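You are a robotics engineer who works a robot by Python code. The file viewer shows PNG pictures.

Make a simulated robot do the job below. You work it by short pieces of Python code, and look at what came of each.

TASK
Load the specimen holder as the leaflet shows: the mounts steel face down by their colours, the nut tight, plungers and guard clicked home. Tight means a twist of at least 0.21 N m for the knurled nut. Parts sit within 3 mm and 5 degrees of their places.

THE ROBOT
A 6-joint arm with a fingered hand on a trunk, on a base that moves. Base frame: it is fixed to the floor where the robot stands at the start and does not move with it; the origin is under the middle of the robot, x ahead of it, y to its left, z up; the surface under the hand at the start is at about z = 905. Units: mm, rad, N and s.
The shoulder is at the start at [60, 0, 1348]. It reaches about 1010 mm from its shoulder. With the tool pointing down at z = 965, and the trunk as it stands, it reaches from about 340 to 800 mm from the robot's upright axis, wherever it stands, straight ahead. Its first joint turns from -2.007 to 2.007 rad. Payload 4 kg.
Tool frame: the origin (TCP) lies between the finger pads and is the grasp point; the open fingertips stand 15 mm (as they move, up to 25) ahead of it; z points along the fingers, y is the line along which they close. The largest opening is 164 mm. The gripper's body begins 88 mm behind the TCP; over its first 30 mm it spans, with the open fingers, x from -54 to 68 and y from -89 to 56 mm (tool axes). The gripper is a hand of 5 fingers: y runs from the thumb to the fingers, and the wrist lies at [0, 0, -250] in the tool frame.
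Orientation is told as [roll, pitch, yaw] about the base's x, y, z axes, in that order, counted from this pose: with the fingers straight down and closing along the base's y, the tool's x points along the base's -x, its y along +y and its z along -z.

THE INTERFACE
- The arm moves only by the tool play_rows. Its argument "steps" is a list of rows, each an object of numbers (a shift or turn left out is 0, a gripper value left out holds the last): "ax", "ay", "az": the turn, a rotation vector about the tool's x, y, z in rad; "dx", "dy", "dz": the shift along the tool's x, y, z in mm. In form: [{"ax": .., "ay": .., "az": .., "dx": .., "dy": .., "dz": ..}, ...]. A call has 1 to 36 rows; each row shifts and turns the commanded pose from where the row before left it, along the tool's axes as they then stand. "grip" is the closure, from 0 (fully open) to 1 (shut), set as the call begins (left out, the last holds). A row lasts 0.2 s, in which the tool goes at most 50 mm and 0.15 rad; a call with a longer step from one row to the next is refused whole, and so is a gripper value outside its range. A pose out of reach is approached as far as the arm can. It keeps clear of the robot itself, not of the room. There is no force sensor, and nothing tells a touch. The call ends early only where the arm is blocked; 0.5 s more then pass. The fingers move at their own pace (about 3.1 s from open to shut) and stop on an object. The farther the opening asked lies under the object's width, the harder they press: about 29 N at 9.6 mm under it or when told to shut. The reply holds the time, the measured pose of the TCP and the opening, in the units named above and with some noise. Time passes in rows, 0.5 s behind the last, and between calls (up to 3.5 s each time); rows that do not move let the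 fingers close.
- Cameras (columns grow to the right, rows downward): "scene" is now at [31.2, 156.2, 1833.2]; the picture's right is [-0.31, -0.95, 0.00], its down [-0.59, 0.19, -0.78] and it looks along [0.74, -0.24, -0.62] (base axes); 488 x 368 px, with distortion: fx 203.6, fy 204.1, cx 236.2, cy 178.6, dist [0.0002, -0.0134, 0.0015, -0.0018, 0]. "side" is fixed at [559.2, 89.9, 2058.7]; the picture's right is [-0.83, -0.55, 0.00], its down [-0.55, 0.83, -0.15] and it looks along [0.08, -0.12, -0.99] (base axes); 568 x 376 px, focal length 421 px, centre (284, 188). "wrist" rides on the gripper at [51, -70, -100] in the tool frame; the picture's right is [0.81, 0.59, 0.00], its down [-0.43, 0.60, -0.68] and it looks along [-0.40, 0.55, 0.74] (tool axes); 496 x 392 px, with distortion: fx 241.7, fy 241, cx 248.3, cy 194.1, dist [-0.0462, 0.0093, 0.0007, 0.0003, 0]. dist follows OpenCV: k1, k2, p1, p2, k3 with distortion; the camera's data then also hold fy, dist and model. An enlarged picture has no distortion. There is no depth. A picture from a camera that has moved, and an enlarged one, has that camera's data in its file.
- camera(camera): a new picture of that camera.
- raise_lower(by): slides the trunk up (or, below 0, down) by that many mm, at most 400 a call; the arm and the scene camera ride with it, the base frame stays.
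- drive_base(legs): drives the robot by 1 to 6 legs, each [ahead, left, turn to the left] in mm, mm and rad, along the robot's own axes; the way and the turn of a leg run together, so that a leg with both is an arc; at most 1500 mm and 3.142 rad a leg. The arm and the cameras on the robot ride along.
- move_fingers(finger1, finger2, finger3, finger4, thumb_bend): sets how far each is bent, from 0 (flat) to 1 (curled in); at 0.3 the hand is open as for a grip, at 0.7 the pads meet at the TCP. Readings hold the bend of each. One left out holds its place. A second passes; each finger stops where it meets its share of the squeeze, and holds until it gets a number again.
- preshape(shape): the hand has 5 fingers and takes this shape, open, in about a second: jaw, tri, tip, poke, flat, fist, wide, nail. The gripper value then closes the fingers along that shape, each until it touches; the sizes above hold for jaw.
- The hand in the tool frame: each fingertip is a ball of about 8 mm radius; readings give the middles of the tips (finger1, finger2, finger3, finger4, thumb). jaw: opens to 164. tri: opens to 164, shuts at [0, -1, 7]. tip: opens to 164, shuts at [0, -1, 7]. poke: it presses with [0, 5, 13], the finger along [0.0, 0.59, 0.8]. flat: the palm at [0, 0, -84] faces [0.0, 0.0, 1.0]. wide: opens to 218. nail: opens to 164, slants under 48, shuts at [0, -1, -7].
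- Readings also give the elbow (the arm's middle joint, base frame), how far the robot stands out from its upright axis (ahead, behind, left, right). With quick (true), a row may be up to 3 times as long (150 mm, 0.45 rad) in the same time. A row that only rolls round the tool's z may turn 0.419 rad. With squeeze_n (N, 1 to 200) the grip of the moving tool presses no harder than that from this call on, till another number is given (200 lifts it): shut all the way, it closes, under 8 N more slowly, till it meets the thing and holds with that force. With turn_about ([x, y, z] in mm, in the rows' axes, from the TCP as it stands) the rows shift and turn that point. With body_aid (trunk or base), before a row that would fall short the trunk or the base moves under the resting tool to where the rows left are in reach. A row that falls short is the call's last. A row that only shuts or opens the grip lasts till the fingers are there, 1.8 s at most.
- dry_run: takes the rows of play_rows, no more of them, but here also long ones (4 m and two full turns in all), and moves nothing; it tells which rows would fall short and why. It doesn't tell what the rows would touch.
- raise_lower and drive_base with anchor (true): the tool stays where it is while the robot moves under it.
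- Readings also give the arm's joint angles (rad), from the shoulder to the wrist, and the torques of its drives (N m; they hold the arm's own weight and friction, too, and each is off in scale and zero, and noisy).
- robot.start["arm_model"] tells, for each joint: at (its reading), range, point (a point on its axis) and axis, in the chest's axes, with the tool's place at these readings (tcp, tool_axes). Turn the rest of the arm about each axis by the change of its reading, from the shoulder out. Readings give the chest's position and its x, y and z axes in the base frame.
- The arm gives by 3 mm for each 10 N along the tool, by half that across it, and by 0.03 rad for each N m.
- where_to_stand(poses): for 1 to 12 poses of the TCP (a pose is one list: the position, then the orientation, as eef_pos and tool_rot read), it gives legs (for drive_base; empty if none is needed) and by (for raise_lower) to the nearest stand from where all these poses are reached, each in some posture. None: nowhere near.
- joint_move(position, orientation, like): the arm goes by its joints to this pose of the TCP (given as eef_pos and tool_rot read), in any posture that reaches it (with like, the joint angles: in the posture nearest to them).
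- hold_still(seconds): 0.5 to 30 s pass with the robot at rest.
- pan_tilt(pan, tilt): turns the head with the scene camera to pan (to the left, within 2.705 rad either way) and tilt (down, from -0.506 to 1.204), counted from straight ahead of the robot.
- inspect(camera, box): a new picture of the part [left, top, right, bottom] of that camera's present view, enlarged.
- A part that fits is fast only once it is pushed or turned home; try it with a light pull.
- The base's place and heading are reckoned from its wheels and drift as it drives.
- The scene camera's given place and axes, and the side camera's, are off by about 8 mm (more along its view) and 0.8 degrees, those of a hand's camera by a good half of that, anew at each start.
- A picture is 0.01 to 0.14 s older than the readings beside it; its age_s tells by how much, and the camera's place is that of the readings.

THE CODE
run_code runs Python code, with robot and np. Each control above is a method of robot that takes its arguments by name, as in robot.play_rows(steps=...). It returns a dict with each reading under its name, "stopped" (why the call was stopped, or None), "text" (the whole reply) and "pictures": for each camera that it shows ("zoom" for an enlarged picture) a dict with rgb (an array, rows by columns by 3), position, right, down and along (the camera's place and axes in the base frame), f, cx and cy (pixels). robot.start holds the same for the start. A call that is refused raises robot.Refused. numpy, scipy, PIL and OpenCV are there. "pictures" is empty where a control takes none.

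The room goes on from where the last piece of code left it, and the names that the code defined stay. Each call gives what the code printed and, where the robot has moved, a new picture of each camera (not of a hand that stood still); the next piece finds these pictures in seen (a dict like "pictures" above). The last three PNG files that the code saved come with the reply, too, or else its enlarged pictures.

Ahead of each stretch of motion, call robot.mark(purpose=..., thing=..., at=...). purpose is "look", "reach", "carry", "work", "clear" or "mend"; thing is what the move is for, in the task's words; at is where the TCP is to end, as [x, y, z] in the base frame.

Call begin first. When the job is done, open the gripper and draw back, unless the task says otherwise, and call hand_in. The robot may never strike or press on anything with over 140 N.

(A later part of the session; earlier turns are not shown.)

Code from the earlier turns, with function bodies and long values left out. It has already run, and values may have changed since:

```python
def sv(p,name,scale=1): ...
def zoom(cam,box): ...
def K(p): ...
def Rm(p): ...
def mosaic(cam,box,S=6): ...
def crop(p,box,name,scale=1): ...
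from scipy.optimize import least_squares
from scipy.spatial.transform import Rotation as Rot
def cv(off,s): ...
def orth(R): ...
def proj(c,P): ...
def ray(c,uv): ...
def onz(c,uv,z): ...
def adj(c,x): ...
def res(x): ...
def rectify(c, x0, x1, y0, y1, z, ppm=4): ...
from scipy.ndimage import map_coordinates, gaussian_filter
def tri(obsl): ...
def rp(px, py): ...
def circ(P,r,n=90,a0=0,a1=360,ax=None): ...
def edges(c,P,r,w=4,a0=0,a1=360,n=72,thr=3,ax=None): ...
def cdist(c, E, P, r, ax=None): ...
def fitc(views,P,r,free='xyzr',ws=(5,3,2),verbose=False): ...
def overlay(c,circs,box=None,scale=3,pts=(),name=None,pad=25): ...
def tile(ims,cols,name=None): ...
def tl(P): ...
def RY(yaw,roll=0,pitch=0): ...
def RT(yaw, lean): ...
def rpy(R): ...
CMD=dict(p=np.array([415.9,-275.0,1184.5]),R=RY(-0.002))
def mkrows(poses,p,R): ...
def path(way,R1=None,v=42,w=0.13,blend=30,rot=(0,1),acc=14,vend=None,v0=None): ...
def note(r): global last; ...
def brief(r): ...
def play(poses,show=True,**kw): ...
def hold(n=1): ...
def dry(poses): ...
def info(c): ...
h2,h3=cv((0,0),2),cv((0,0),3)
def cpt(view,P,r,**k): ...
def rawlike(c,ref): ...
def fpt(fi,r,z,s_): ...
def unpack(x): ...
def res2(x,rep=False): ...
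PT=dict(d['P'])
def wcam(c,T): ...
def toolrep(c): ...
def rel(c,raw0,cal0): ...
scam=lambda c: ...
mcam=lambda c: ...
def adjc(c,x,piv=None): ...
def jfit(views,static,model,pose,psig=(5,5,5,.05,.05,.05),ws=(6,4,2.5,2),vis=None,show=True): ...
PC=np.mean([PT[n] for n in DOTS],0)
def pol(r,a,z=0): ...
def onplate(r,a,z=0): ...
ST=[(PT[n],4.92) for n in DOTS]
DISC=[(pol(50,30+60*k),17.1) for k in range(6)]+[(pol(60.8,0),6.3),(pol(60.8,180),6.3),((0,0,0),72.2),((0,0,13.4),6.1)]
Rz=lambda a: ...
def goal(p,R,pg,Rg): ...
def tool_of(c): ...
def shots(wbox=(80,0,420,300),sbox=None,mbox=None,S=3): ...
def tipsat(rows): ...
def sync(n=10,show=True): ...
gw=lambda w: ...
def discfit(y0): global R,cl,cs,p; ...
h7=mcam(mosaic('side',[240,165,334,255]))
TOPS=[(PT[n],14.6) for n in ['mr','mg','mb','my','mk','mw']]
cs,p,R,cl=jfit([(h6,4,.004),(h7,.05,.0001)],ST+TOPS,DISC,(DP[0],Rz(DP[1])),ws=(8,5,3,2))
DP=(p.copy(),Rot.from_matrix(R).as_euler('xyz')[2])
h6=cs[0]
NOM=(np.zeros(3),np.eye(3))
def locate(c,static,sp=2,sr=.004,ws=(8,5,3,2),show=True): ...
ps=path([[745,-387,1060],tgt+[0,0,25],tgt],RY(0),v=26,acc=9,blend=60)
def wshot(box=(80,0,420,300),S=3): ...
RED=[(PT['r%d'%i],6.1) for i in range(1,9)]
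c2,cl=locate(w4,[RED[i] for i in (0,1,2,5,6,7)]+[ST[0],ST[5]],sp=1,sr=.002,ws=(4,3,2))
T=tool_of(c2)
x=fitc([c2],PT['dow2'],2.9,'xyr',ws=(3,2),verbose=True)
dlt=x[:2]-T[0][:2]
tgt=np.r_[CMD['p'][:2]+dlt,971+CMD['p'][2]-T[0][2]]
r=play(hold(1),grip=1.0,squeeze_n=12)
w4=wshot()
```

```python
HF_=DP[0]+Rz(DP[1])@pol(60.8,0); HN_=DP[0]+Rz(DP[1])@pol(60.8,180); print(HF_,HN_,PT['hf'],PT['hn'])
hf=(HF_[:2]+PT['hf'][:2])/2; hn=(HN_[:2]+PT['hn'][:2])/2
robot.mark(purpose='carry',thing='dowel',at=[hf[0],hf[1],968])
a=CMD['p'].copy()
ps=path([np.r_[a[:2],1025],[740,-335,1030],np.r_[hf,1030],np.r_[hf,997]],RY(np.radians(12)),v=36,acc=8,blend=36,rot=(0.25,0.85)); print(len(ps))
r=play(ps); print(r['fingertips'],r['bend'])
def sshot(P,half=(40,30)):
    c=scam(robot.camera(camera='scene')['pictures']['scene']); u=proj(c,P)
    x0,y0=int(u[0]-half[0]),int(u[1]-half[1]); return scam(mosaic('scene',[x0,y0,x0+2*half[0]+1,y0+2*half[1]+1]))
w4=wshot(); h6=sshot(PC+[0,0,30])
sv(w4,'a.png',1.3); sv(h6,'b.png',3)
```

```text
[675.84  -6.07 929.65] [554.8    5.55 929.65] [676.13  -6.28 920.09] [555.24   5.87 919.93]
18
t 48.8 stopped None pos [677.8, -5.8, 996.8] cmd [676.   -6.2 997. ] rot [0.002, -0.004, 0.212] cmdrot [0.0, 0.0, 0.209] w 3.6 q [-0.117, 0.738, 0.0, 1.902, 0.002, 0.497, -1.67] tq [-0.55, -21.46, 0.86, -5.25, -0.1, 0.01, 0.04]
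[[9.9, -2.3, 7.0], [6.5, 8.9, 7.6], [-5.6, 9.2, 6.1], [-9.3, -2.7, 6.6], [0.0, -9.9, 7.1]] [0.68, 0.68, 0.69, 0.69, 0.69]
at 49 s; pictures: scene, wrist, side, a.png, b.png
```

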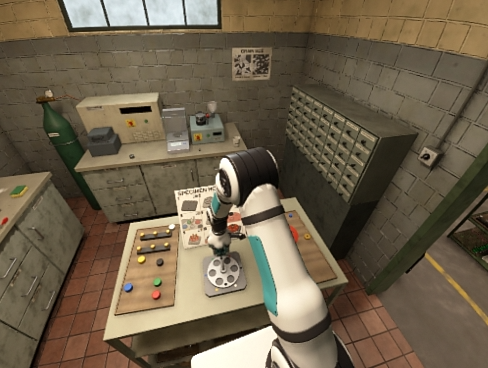

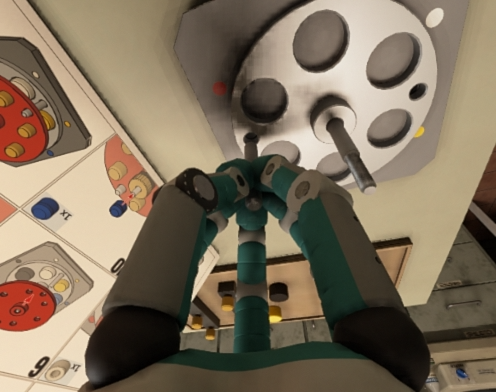

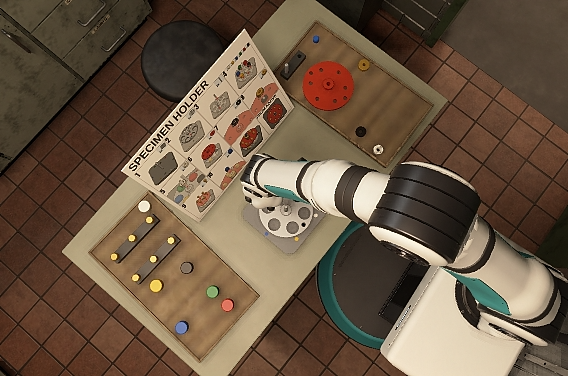

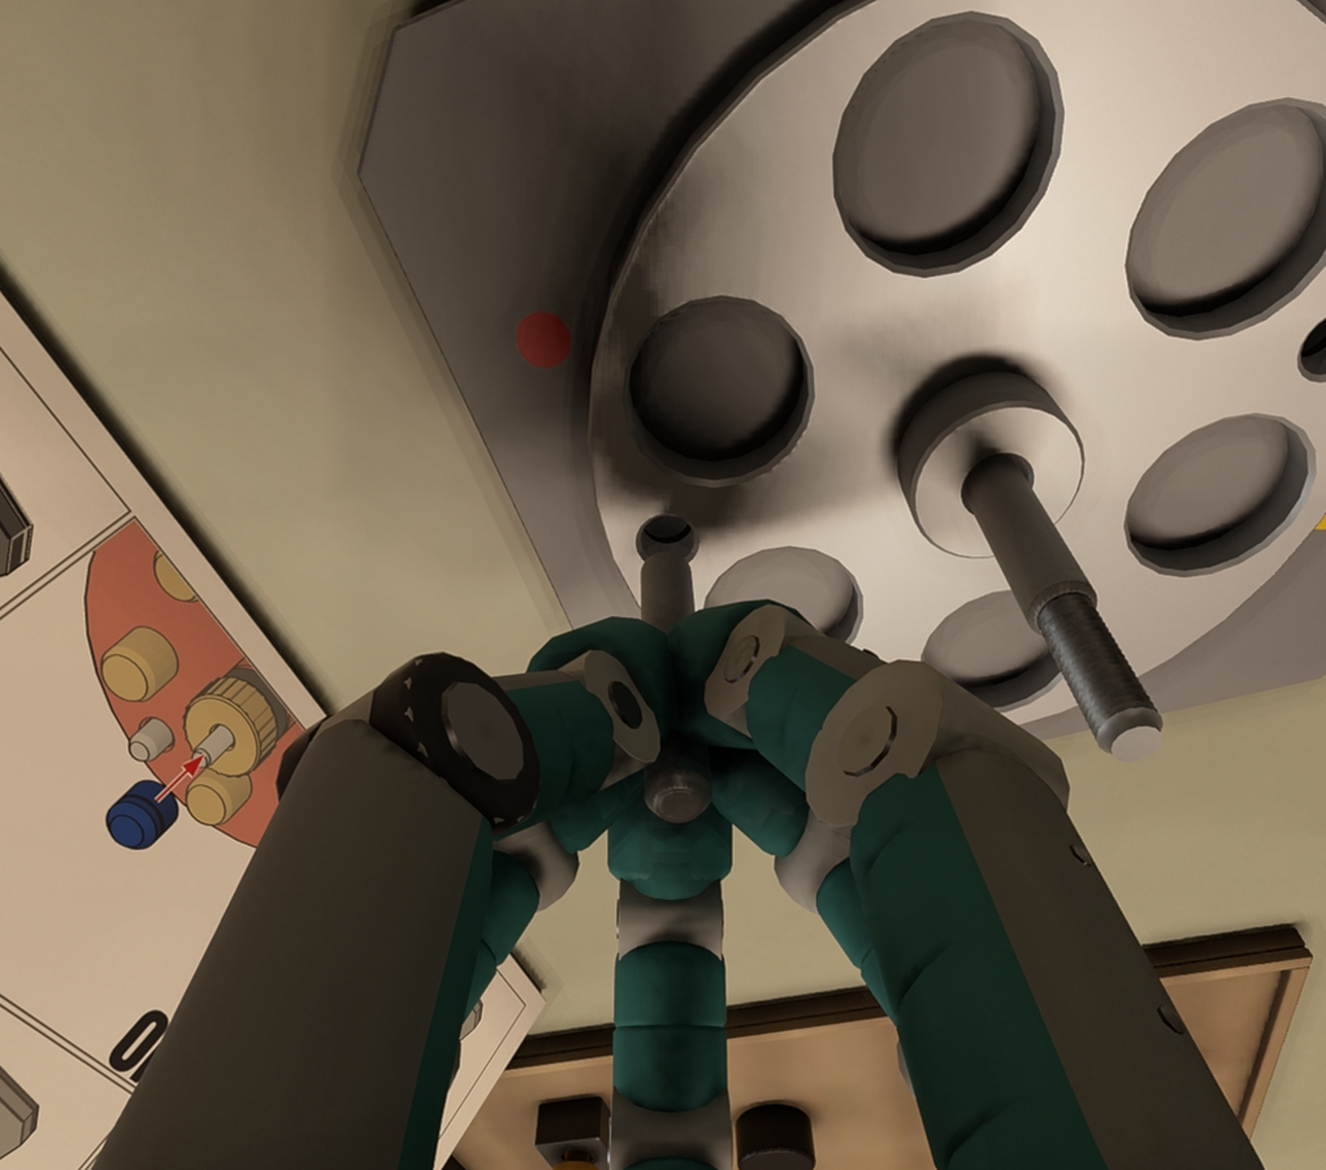

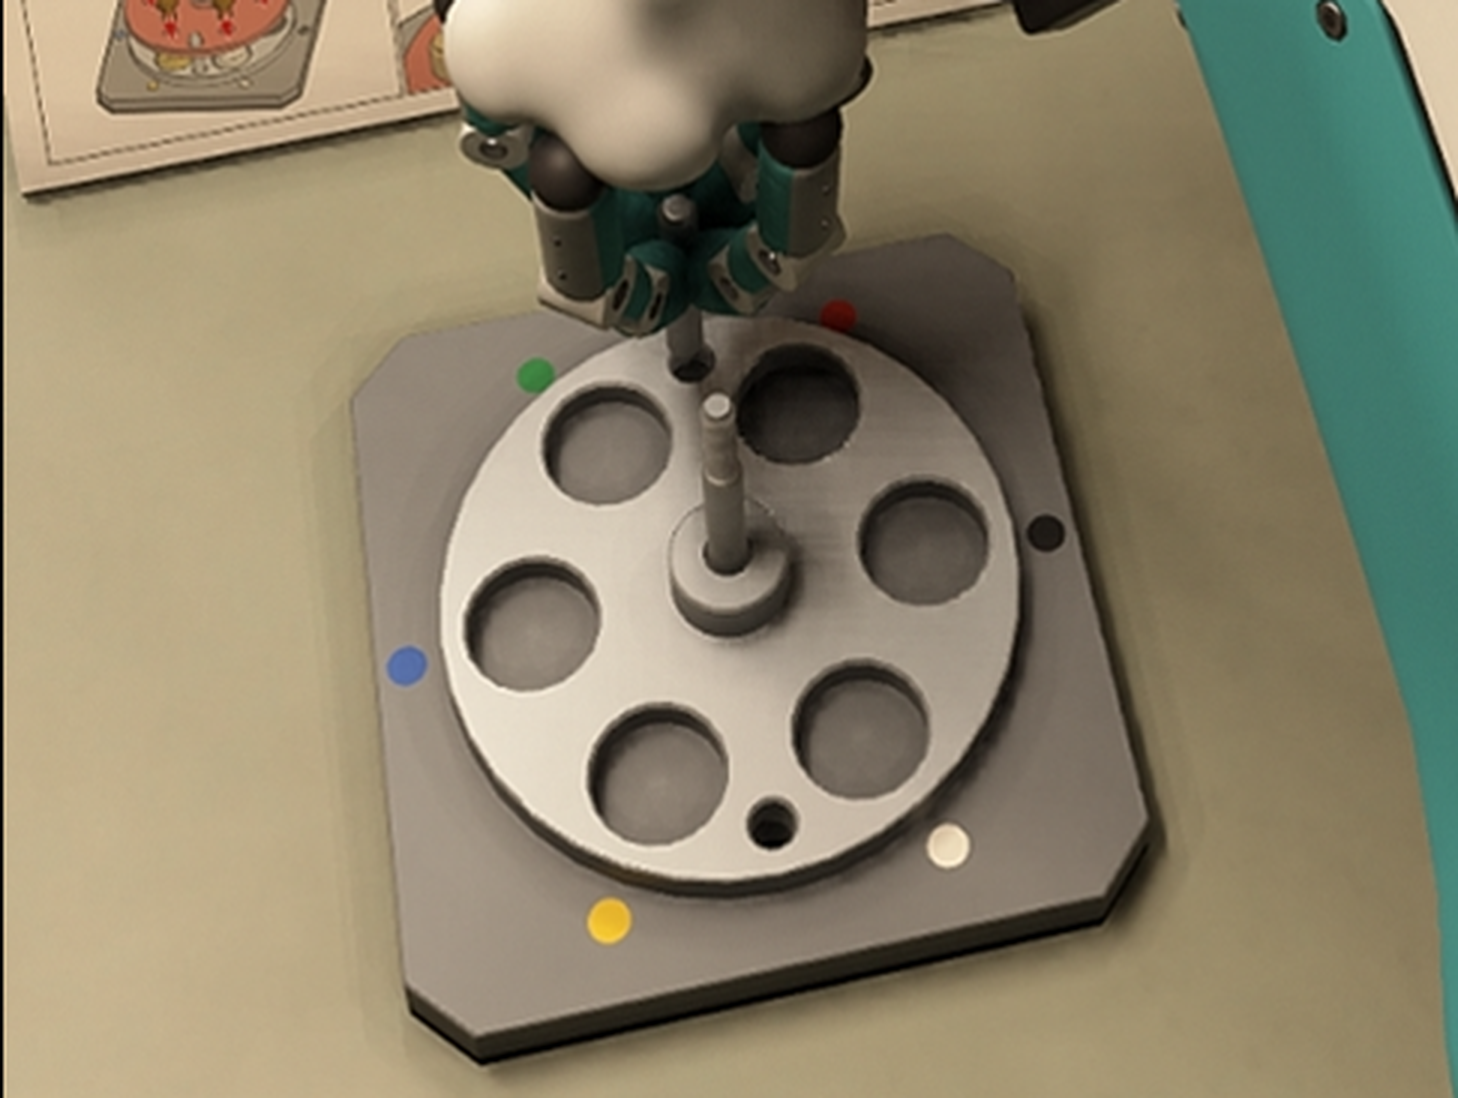

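```python
def plateST(skip=()):
    out=list(ST)
    out+=[(DP[0]+Rz(DP[1])@np.array(q[0],float),q[1]) for q in DISC[:9]]
    return [o for i,o in enumerate(out) if i not in skip]
DP=(np.array([615.27,-0.15,930.2]),np.radians(-5.51))
def sil(c,A,B,r,t):
    """silhouette points (left,right) of the cylinder A-B at the fractions t"""
    X=A+np.outer(t,B-A); ax=(B-A)/np.linalg.norm(B-A); v=X-c['position']; v=v-np.outer(v@ax,ax); dist=np.linalg.norm(v,axis=1,keepdims=True); v/=dist
    n=np.cross(ax,v); k=r/dist
    return [proj(c,X+s_*n*r*np.sqrt(1-k*k)-v*r*k) for s_ in (1,-1)]
def line_edges(c,uv,w,thr=2):
    if '_f' not in c: c['_f']=gaussian_filter(c['rgb'].astype(np.float32),(0.7,0.7,0))
    t=uv[-1]-uv[0]; t/=np.linalg.norm(t); nn=np.array([t[1],-t[0]])
    ss=np.arange(-w-0.5,w+0.51,0.25); Q=uv[:,None]+nn*ss[None,:,None]
    v=np.stack([map_coordinates(c['_f'][...,k],[Q[...,1],Q[...,0]],order=1,mode='nearest') for k in range(3)],-1)
    g=np.linalg.norm(v[:,4:]-v[:,:-4],axis=-1); s2=ss[2:-2]; out=[]
    for i in range(len(uv)):
        j=np.argmax(g[i])
        if 0<j<len(s2)-1 and g[i,j]>thr:
            m=(g[i]>0.7*g[i,j])&(np.abs(s2-s2[j])<=1.5); wv=(g[i]-0.7*g[i,j])*m; out.append(uv[i]+nn*(wv@s2)/wv.sum())
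    return np.array(out).reshape(-1,2)
def fitcyl(views,A,B,r,pts=(),ws=(5,3,2),sig=3,freeZ=False):
    """A top, B bottom; views: [(cam,[(t0,t1),..])]; pts: [(cam,t,uv)] points on the axis"""
    A=np.array(A,float);B=np.array(B,float); x=np.zeros(5)
    st=lambda x:(A+[x[0],x[1],x[4]],B+[x[2],x[3],x[4]])
    for w in ws:
        a,b=st(x); E=[]
        for c,segs in views:
            for t0,t1 in segs:
                for sd,uv in enumerate(sil(c,a,b,r,np.linspace(t0,t1,14))): E.append((c,sd,line_edges(c,uv,w)))
        def f(x):
            a,b=st(x); out=[]
            for c,sd,e in E:
                u=sil(c,a,b,r,np.array([0,1.]))[sd]; t=(u[1]-u[0])/np.linalg.norm(u[1]-u[0]); out.append((e-u[0])@np.array([t[1],-t[0]]))
            o=np.concatenate(out); o=np.sign(o)*np.sqrt(np.log1p((o/0.7)**2))
            return np.r_[o,np.ravel([2*(proj(c,a+t*(b-a))-uv) for c,t,uv in pts]),x[:4]/sig,x[4]/(3 if freeZ else 0.05)]
        x=least_squares(f,x).x
    a,b=st(x); print(' cyl top',a,'bottom',b,'n',[len(e) for _,_,e in E]); return a,b
def drawcyl(c,a,b,r,scale,pad=40,extra=()):
    ax=(a-b)/np.linalg.norm(a-b)
    return overlay(c,[np.r_[a+t*(b-a),r,ax] for t in (0,0.5,0.75,1)]+list(extra),scale=scale,pad=pad)
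w5,cl=locate(w4,plateST(skip=(1,2,3,4,5,6,7,12,13)),sp=1,sr=.002,ws=(5,3,2)); h5,cl=locate(h6,plateST(skip=(12,)),sp=3,sr=.002)
T=tool_of(w5); print(T[0],rpy(T[1])*1000)
top=tri([(w5,cv((0,0),1.3)(679,799)),(h5,h3(677,205))]); print('top',top)
a,b=fitcyl([(w5,[(0.75,0.93)]),(h5,[(0.72,0.92)])],top,np.r_[hf,top[2]-62],4.95,pts=[(w5,0,cv((0,0),1.3)(679,799)),(h5,0,h3(677,205))])
ex=[np.r_[HF_[:2],930.2,6.3]]
tile([drawcyl(w5,a,b-[0,0,0],4.95,3,extra=ex),drawcyl(h5,a,b,4.95,9,pad=25,extra=ex)],2,'a.png');
```

```text
located: shift [ 0.4   0.27 -0.92] turn [ 1.89 -0.93  1.11] {0: (36, 0.3), 1: (36, 0.3), 2: (27, 0.5), 3: (36, 0.4), 4: (31, 0.4), 5: (16, 0.7)}
 located: shift [-0.29  0.55  0.08] turn [ 1.11  0.58 -0.83] {0: (35, 0.2), 1: (36, 0.2), 2: (36, 0.1), 3: (36, 0.2), 4: (36, 0.1), 5: (36, 0.1), 6: (36, 0.5), 7: (36, 0.2), 8: (36, 0.2), 9: (36, 0.4), 10: (36, 0.5), 11: (36, 0.4), 12: (36, 0.5), 13: (36, 0.3)}
[676.38  -5.67 996.29] [  1.65  -1.3  210.54]
top [ 675.32   -5.51 1002.75]
 cyl top [ 674.74   -5.86 1002.75] bottom [677.24  -3.59 940.75] n [12, 9, 13, 14]
at 49 s; pictures: a.png
```

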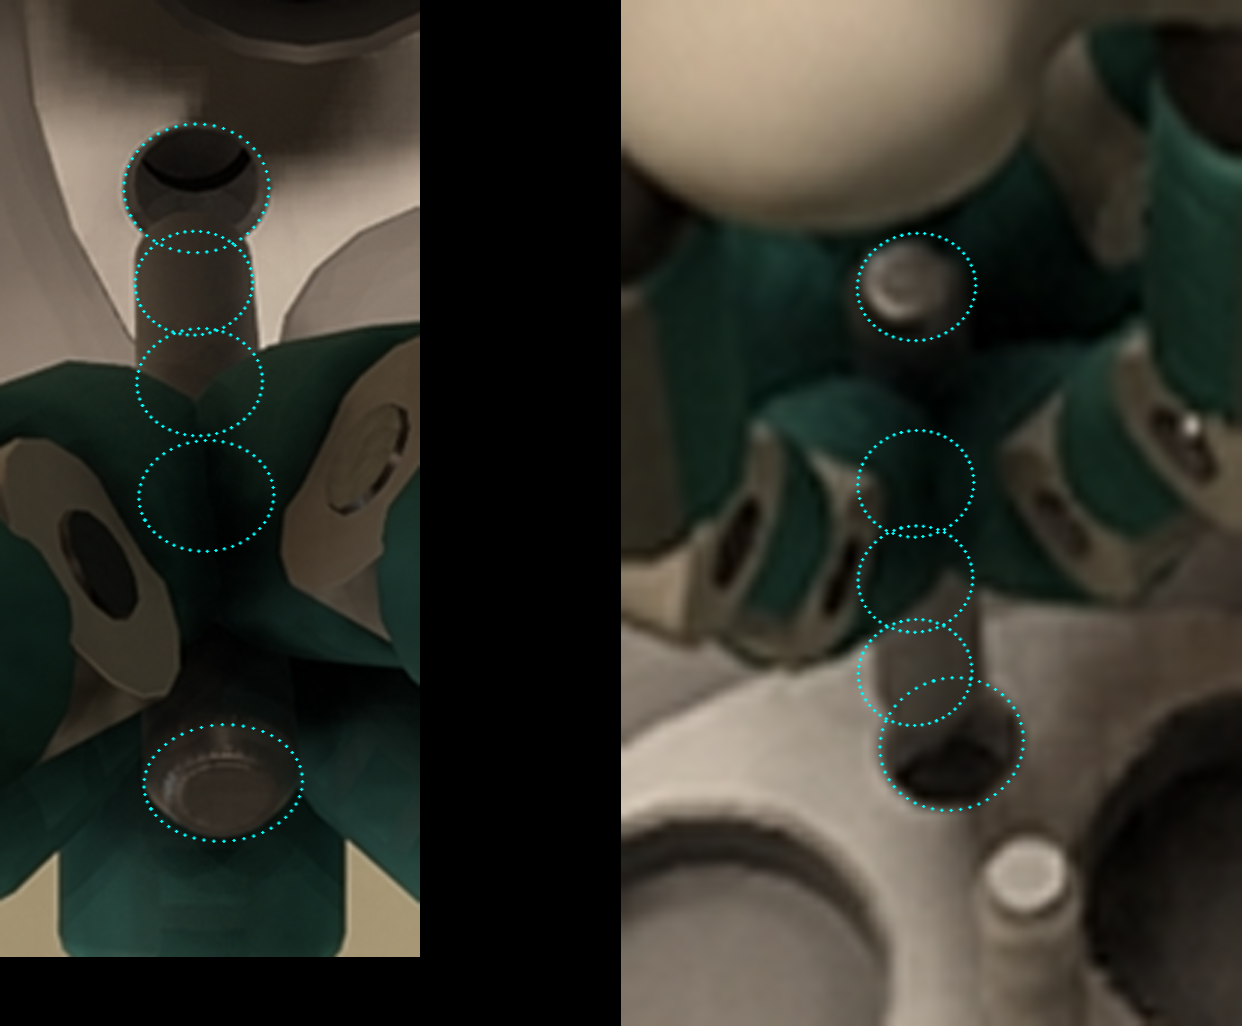

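```python
ub=proj(w5,b)+np.array([0,-19])/3; us=proj(h5,b)+np.array([17,17])/9
bot=tri([(w5,ub),(h5,us)]); print(bot,proj(w5,bot)-ub,proj(h5,bot)-us)
a,b=fitcyl([(w5,[(0.78,0.96)]),(h5,[(0.84,0.97)])],top,bot,4.9,pts=[(w5,0,cv((0,0),1.3)(679,799)),(h5,0,h3(677,205)-np.array([1,0])/3)],ws=(2,1.5))
tile([drawcyl(w5,a,b-[0,0,0],4.95,3,extra=ex),drawcyl(h5,a,b,4.95,9,pad=25,extra=ex)],2,'a.png');
print(np.degrees((a-b)[:2]/(a-b)[2]),hf)
```

```text
[676.54  -4.63 939.18] [ 0.85 -1.24] [-0.29 -0.4 ]
 cyl top [ 674.75   -5.84 1002.74] bottom [676.83  -4.73 939.18] n [14, 14, 14, 10]
[-1.88 -1.01] [675.99  -6.17]
at 49 s; pictures: a.png
```

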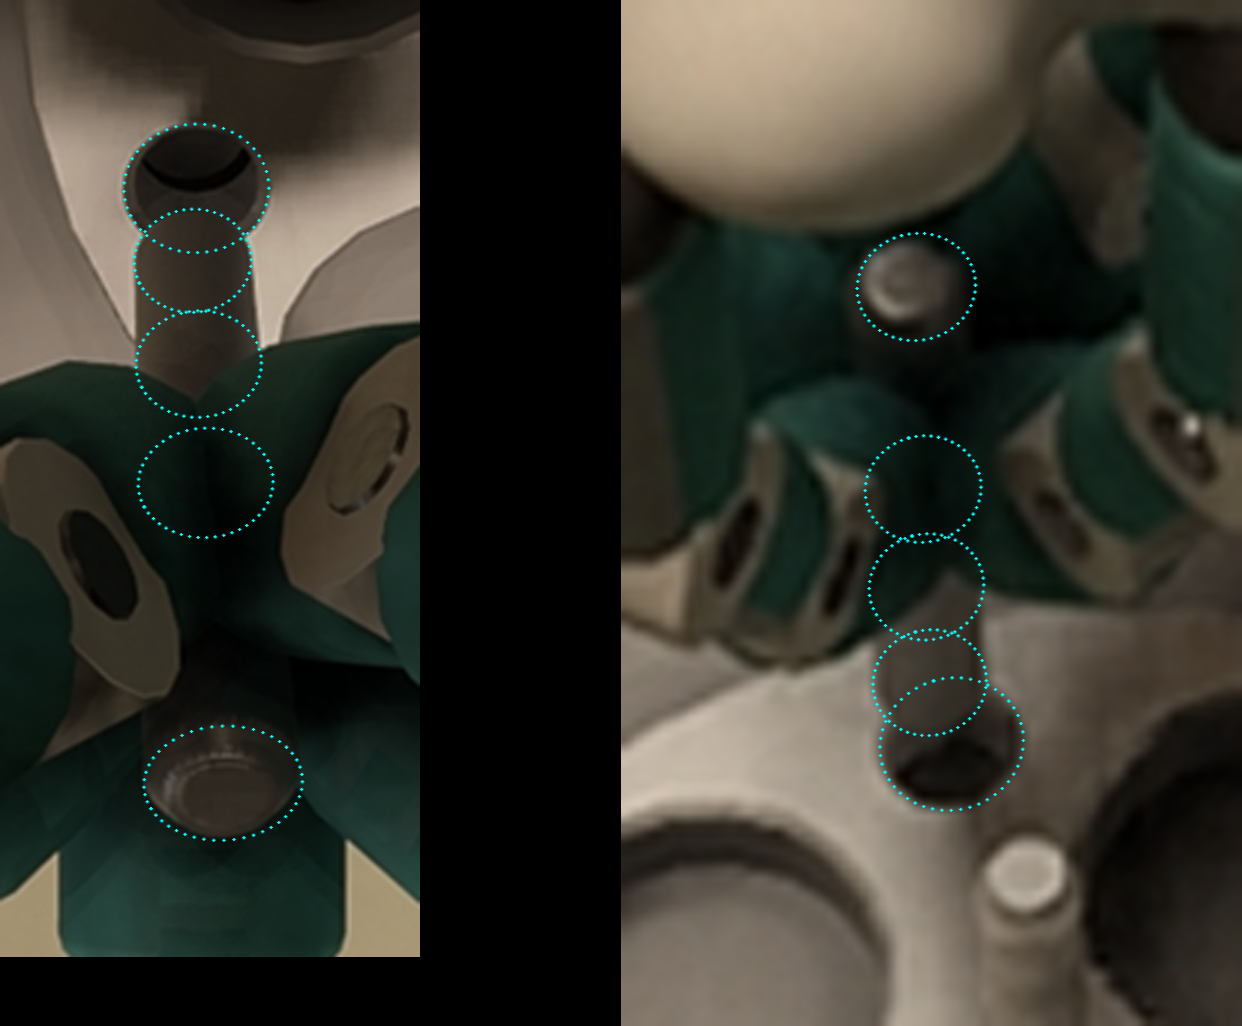

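```python
def axR(a,b):
    ax=(a-b)/np.linalg.norm(a-b); v=np.cross([0,0,1],ax); s_=np.linalg.norm(v)
    return Rot.from_rotvec(v/max(s_,1e-12)*np.arctan2(s_,ax[2])).as_matrix()
a=np.array([675.2,-5.55,1002.75]); b=np.array([676.75,-4.7,938.2])
pg,Rg=goal(b,axR(a,b),np.r_[hf,909.5],np.eye(3)); print(pg,rpy(Rg))
ps=path([pg+[0,0,24],pg],Rg,v=5,acc=3,blend=3,rot=(0,0.17),w=0.02); print(len(ps))
r=play(ps); print(r['fingertips'])
w4=wshot(); h6=sshot(PC+[0,0,30])
w5,cl=locate(w4,plateST(skip=(1,2,3,4,5,6,7,12,13)),sp=1.5,sr=.002,ws=(8,5,3,2)); h5,cl=locate(h6,plateST(skip=(12,)),sp=3,sr=.002)
T=tool_of(w5); print(T[0],rpy(T[1])*1000)
a=np.r_[hf,974]; b=np.r_[hf,930.2]
tile([drawcyl(w5,a,b,4.95,3),drawcyl(h5,a,b,4.95,9,pad=25)],2,'a.png');
```

```text
[676.64  -6.87 968.32] [-0.01  0.03  0.21]
7
t 50.6 stopped None pos [677.5, -6.3, 966.9] cmd [676.6  -6.9 968.3] rot [-0.006, 0.028, 0.211] cmdrot [-0.008, 0.026, 0.209] w 4.2 q [-0.12, 0.817, 0.0, 1.857, -0.019, 0.492, -1.646] tq [-0.84, -22.88, 0.79, -4.66, -0.17, -0.06, 0.15]
[[9.9, -2.3, 7.0], [5.8, 9.2, 5.9], [-5.6, 9.2, 6.1], [-9.3, -2.7, 6.6], [0.0, -9.9, 7.1]]
 located: shift [ 0.08 -0.05 -1.18] turn [1.78 2.44 1.6 ] {0: (36, 0.3), 1: (23, 0.2), 2: (19, 0.4), 3: (36, 0.5), 4: (30, 0.4), 5: (16, 1.6)}
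 located: shift [-0.05  0.31  0.22] turn [ 1.21  0.85 -0.75] {0: (28, 0.4), 1: (36, 0.2), 2: (36, 0.1), 3: (36, 0.2), 4: (36, 0.1), 5: (35, 0.1), 6: (34, 0.5), 7: (36, 0.3), 8: (36, 0.2), 9: (36, 0.3), 10: (36, 0.6), 11: (36, 0.8), 12: (36, 0.4), 13: (35, 0.3)}
[676.32  -6.68 967.21] [ -5.64  28.23 211.  ]
at 51 s; pictures: scene, wrist, side, a.png
```

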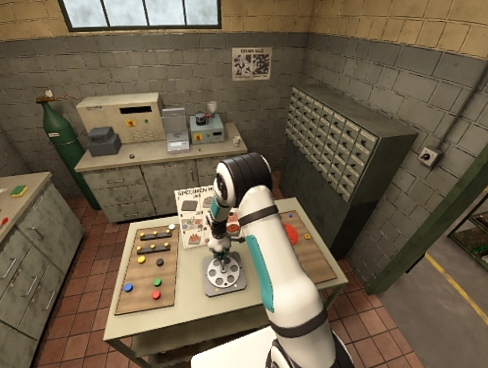

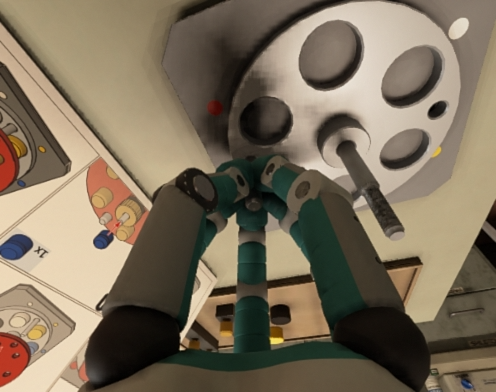

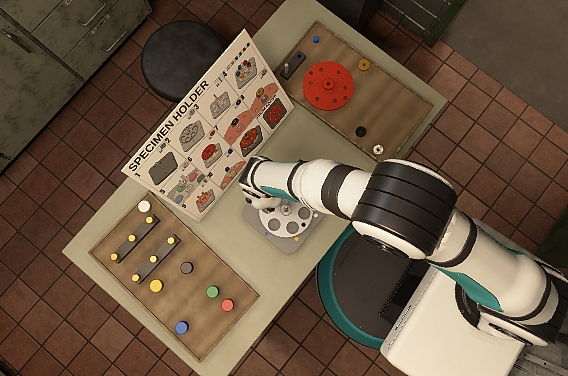

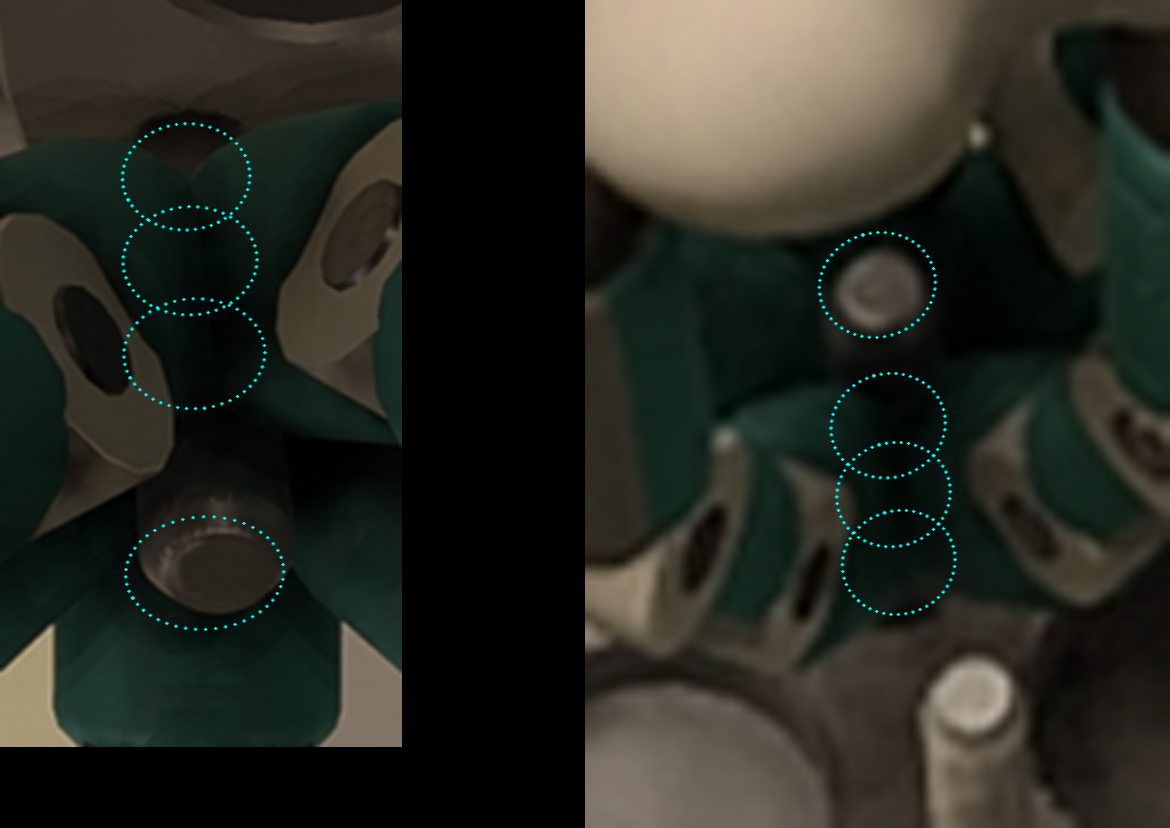

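```python
robot.mark(purpose='work',thing='dowel',at=(CMD['p']-[0,0,4]).tolist())
r=play(path([CMD['p']-[0,0,4]],v=2,acc=2)); print(r['fingertips'])
w4=wshot()
w5,cl=locate(w4,plateST(skip=(1,2,3,4,5,6,7,12,13)),sp=2,sr=.002,ws=(10,5,3,2))
T=tool_of(w5); print(T[0],rpy(T[1])*1000)
a=np.r_[hf,970]; b=np.r_[hf,930.2]
drawcyl(w5,a,b,4.95,3); sv(drawcyl(w5,a,b,4.95,3),'a.png')
```

```text
t 51.7 stopped None pos [678.1, -6.9, 965.7] cmd [676.6  -6.9 964.3] rot [-0.007, 0.023, 0.212] cmdrot [-0.008, 0.026, 0.209] w 4.3 q [-0.119, 0.822, 0.0, 1.852, -0.019, 0.49, -1.649] tq [-0.43, -18.99, 0.7, -3.91, -0.11, -0.02, 0.04]
[[9.9, -2.3, 7.0], [5.8, 9.2, 5.9], [-5.6, 9.2, 6.1], [-9.0, -2.1, 6.8], [-0.3, -9.0, 5.1]]
 located: shift [ 0.8  -0.75  1.59] turn [1.78 1.78 1.98] {0: (36, 0.3), 1: (22, 0.2), 2: (18, 0.4), 3: (36, 0.6), 4: (29, 0.5), 5: (16, 1.4)}
[677.08  -7.36 966.  ] [ -5.78  27.59 211.37]
at 52 s; pictures: scene, wrist, side, a.png
```

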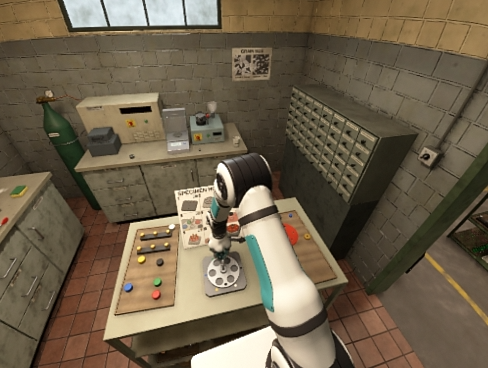

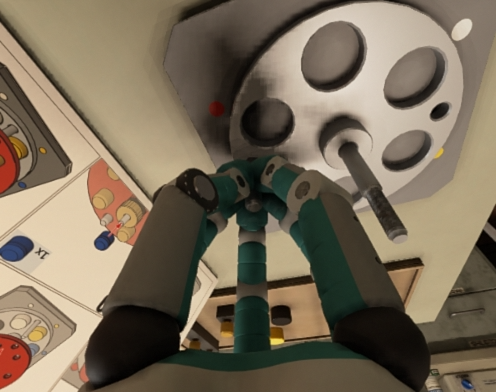

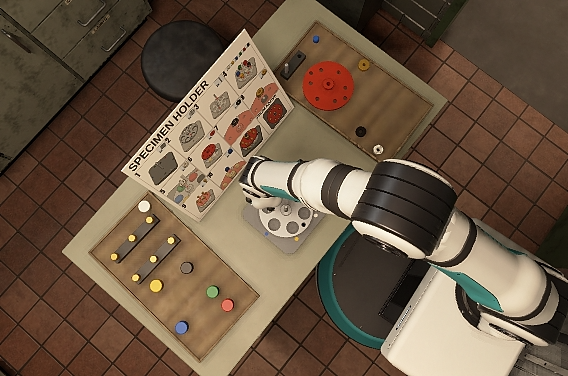

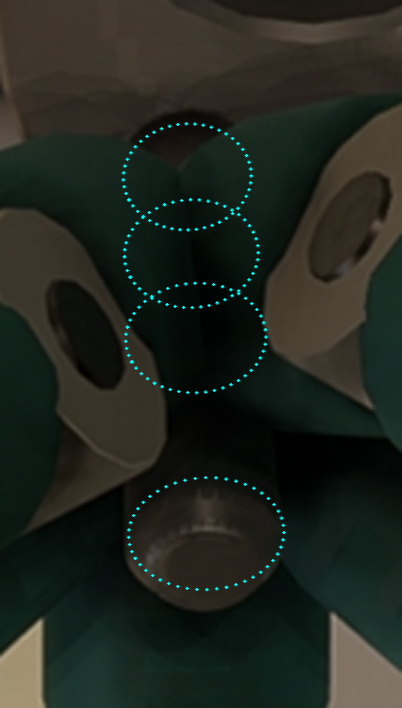

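```python
Rg=RT(np.radians(-5),(-0.01,-0.105))
def tcp_for(P,R,dz=7): return np.asarray(P,float)-R[:,2]*dz
tgt=tcp_for(np.r_[PT['dow1'][:2],1001],Rg)
a=CMD['p'].copy()
robot.mark(purpose='clear',thing='dowel',at=[a[0],a[1],1010])
ps=hold(2)+path([np.r_[a[:2],1032],[735,-348,1035],[815,-342,1030],tgt+[0,0,12],tgt],Rg,v=38,acc=10,blend=36,rot=(0.15,0.75)); print(len(ps),dry(ps+[(tgt-[0,0,38],Rg)]))
robot.mark(purpose='reach',thing='dowel',at=(tgt-[0,0,36]).tolist())
r=play(ps,grip=gw(30)); print(r['fingertips'])
w4=wshot(box=(0,0,496,300))
c2,cl=locate(w4,[RED[i] for i in (0,1,2,5,6,7)],sp=1,sr=.002,ws=(6,4,3,2))
T=tool_of(c2); print(T[0],rpy(T[1])*1000)
x=fitc([c2],PT['dow1'],3.2,'xy',ws=(4,3,2),verbose=True); print(x)
overlay(c2,[np.r_[P,r_] for P,r_ in RED]+[x,np.r_[PT['dow1'][:2],931,5]],box=[0,0,1488,900],scale=1,name='a.png');
h7=mcam(mosaic('side',[255,0,349,110])); sv(h7,'b.png',2)
```

```text
19 every row is in reach
fingertips at the last pose, as now bent (base frame): [[824.0, -330.0, 962.0], [829.0, -318.0, 964.0], [841.0, -319.0, 964.0], [843.0, -330.0, 962.0], [833.0, -336.0, 962.0]]
t 57.7 stopped None pos [835.8, -330.1, 1006.4] cmd [ 832.8 -327.9 1008. ] rot [0.102, 0.001, -0.083] cmdrot [0.105, -0.001, -0.087] w 29.5 q [0.421, 1.21, 0.0, 0.915, 0.112, 1.052, -1.967] tq [-0.86, -29.21, 0.7, -7.76, -0.05, 0.0, 0.13]
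[[22.2, -6.6, 5.6], [12.7, 19.2, 6.2], [-12.9, 17.8, 6.4], [-22.6, -7.4, 6.4], [-0.2, -22.3, 6.4]]
 located: shift [-0.1  -0.95 -0.5 ] turn [-1.08 -0.17 -0.03] {0: (34, 0.9), 1: (0, None), 2: (0, None), 3: (0, None), 4: (33, 0.7), 5: (29, 0.7)}
[ 832.71 -328.95 1007.38] [104.41  -1.08 -87.34]
n [65] med 0.58
[ 833.19 -326.64  977.3     3.2 ]
at 58 s; pictures: scene, wrist, side, a.png, b.png
```

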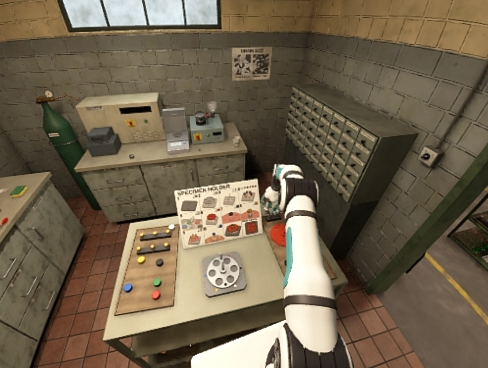

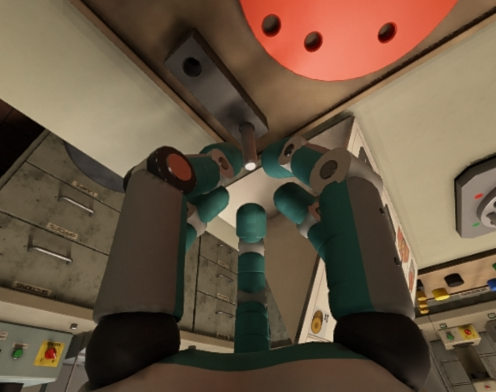

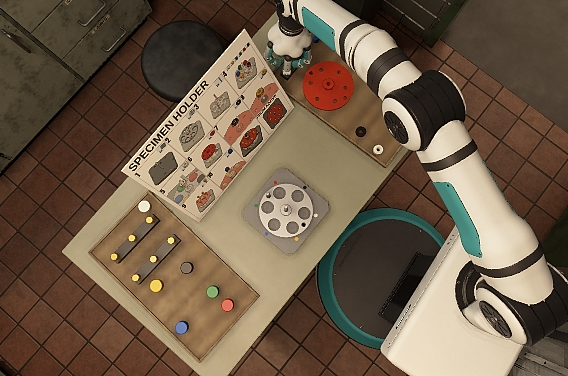

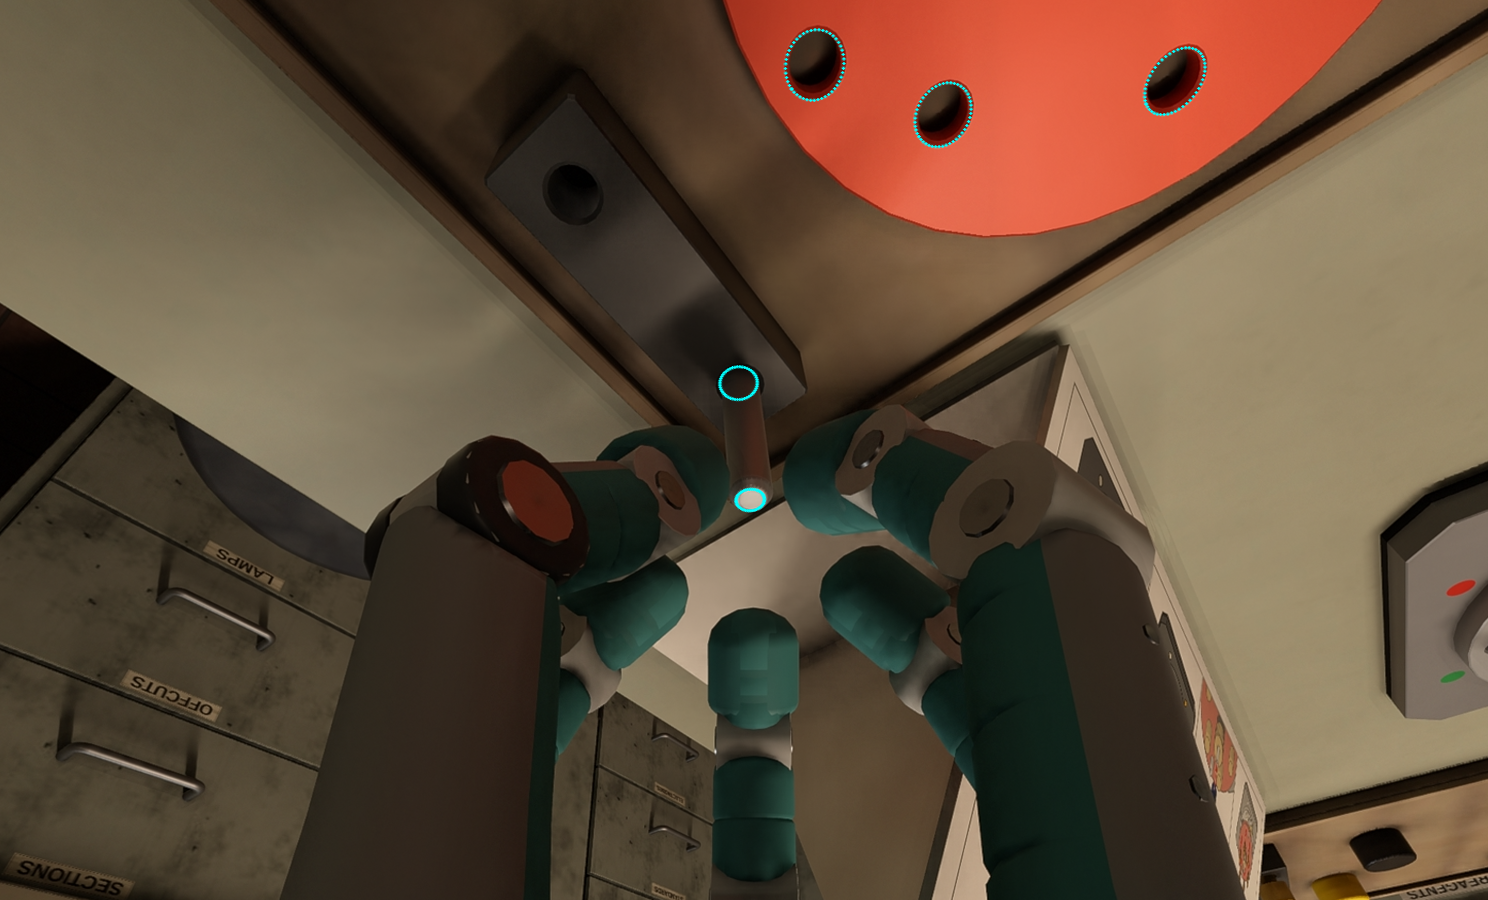

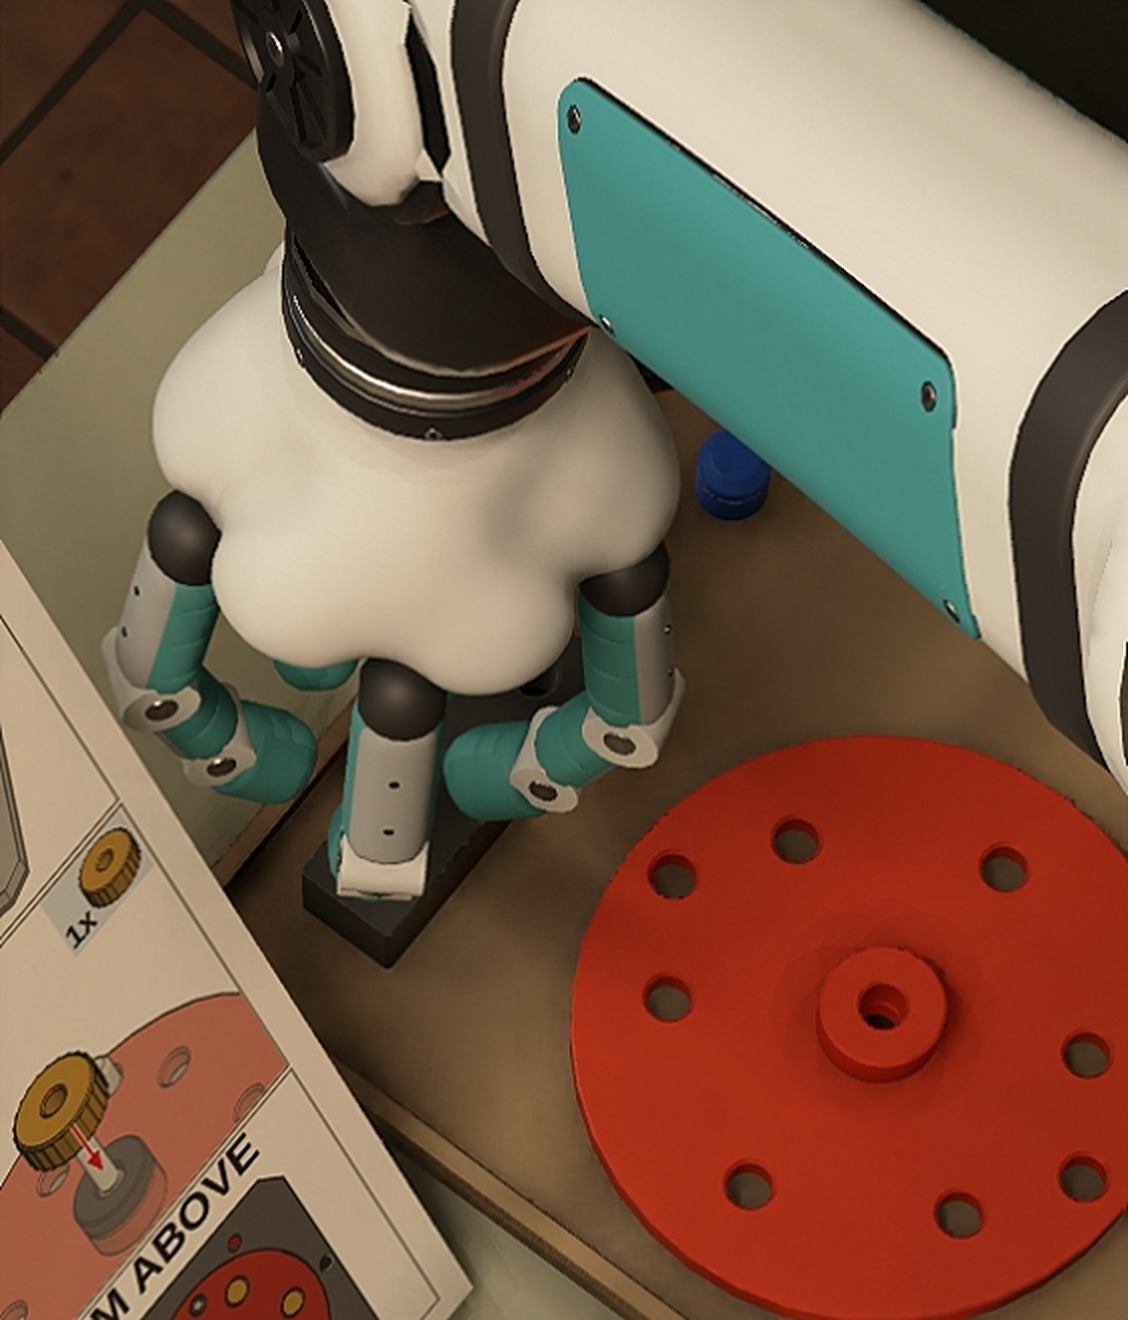

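```python
ctr=T[0]+T[1][:,2]*7
tgt=CMD['p']+(np.r_[x[:2],965]-ctr); print(tgt)
r=play(path([tgt+[0,0,22],tgt],v=16,acc=7))
r=play(hold(1),grip=1.0,squeeze_n=12); print(r['fingertips'],r['bend'])
assert r['stopped'] is None
Rg=Rz(np.radians(-19))@CMD['R']; a=CMD['p'].copy(); t2=tcp_for(np.r_[hn,991],Rg)
robot.mark(purpose='carry',thing='dowel',at=[t2[0],t2[1],967])
ps=path([np.r_[a[:2],1012],[740,-345,1028],np.r_[t2[:2],1030],t2],Rg,v=36,acc=8,blend=26,rot=(0.3,0.85)); print(len(ps))
r=play(ps); print(r['fingertips'],r['bend'])
w4=wshot(box=(0,0,496,300)); h6=sshot(PC+[-20,0,30])
w5,cl=locate(w4,plateST(skip=(0,3,4,5,6,7,8,11,12,13)),sp=1,sr=.002,ws=(8,5,3,2)); h5,cl=locate(h6,plateST(skip=(12,13)),sp=3,sr=.002)
T=tool_of(w5); print(T[0],rpy(T[1])*1000)
overlay(w5,cl,box=[0,0,1488,900],scale=1,name='a.png');
a=np.r_[hn,1003]; b=np.r_[hn,939]; ex=[np.r_[HN_[:2],930.2,6.3]]
tile([drawcyl(w5,a,b,4.95,3,extra=ex),drawcyl(h5,a,b,4.95,7,pad=25,extra=ex)],2,'b.png');
```

```text
[ 833.2  -326.31  972.54]
t 58.8 stopped None pos [834.0, -326.1, 970.6] cmd [ 833.2 -326.3  972.5] rot [0.102, 0.002, -0.083] cmdrot [0.105, -0.001, -0.087] w 29.5 q [0.417, 1.278, 0.0, 0.881, 0.115, 1.021, -1.969] tq [-0.76, -30.43, 0.82, -7.18, -0.04, -0.08, 0.07]
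t 60.3 stopped None pos [834.1, -326.5, 970.4] cmd [ 833.2 -326.3  972.5] rot [0.102, 0.002, -0.083] cmdrot [0.105, -0.001, -0.087] w 2.4 q [0.417, 1.276, 0.0, 0.881, 0.113, 1.019, -1.969] tq [-1.18, -29.84, 0.82, -7.25, 0.07, -0.01, 0.15]
[[9.8, -3.3, 6.9], [6.8, 10.0, 6.6], [-6.4, 9.7, 6.9], [-9.4, -3.7, 7.3], [0.1, -9.0, 7.0]] [0.69, 0.68, 0.69, 0.69, 0.7]
19
t 65.3 stopped None pos [556.6, 4.2, 997.3] cmd [554.7   5.  998. ] rot [0.103, 0.0, -0.415] cmdrot [0.105, -0.001, -0.419] w 2.2 q [-0.124, 0.557, 0.0, 2.32, 0.403, 0.227, -1.422] tq [-0.24, -16.32, 0.79, -3.1, -0.08, -0.07, 0.1]
[[10.0, -3.5, 6.0], [6.8, 10.0, 6.6], [-6.1, 8.8, 5.7], [-8.9, -3.0, 7.0], [0.1, -9.0, 7.0]] [0.69, 0.68, 0.69, 0.69, 0.7]
 located: shift [ 0.13  0.31 -0.33] turn [-2.3  -1.68 -0.08] {0: (36, 0.3), 1: (36, 0.4), 2: (36, 0.2), 3: (36, 0.2), 4: (22, 0.4)}
 located: shift [-0.51  0.54  0.15] turn [ 0.87  0.43 -0.5 ] {0: (0, None), 1: (21, 0.3), 2: (36, 0.1), 3: (36, 0.1), 4: (36, 0.1), 5: (35, 0.1), 6: (19, 1.5), 7: (33, 0.5), 8: (26, 0.2), 9: (19, 0.7), 10: (17, 1.4), 11: (14, 0.4), 12: (27, 0.3)}
[555.     5.13 997.65] [ 104.05   -3.28 -419.  ]
at 65 s; pictures: scene, wrist, side, a.png, b.png
```

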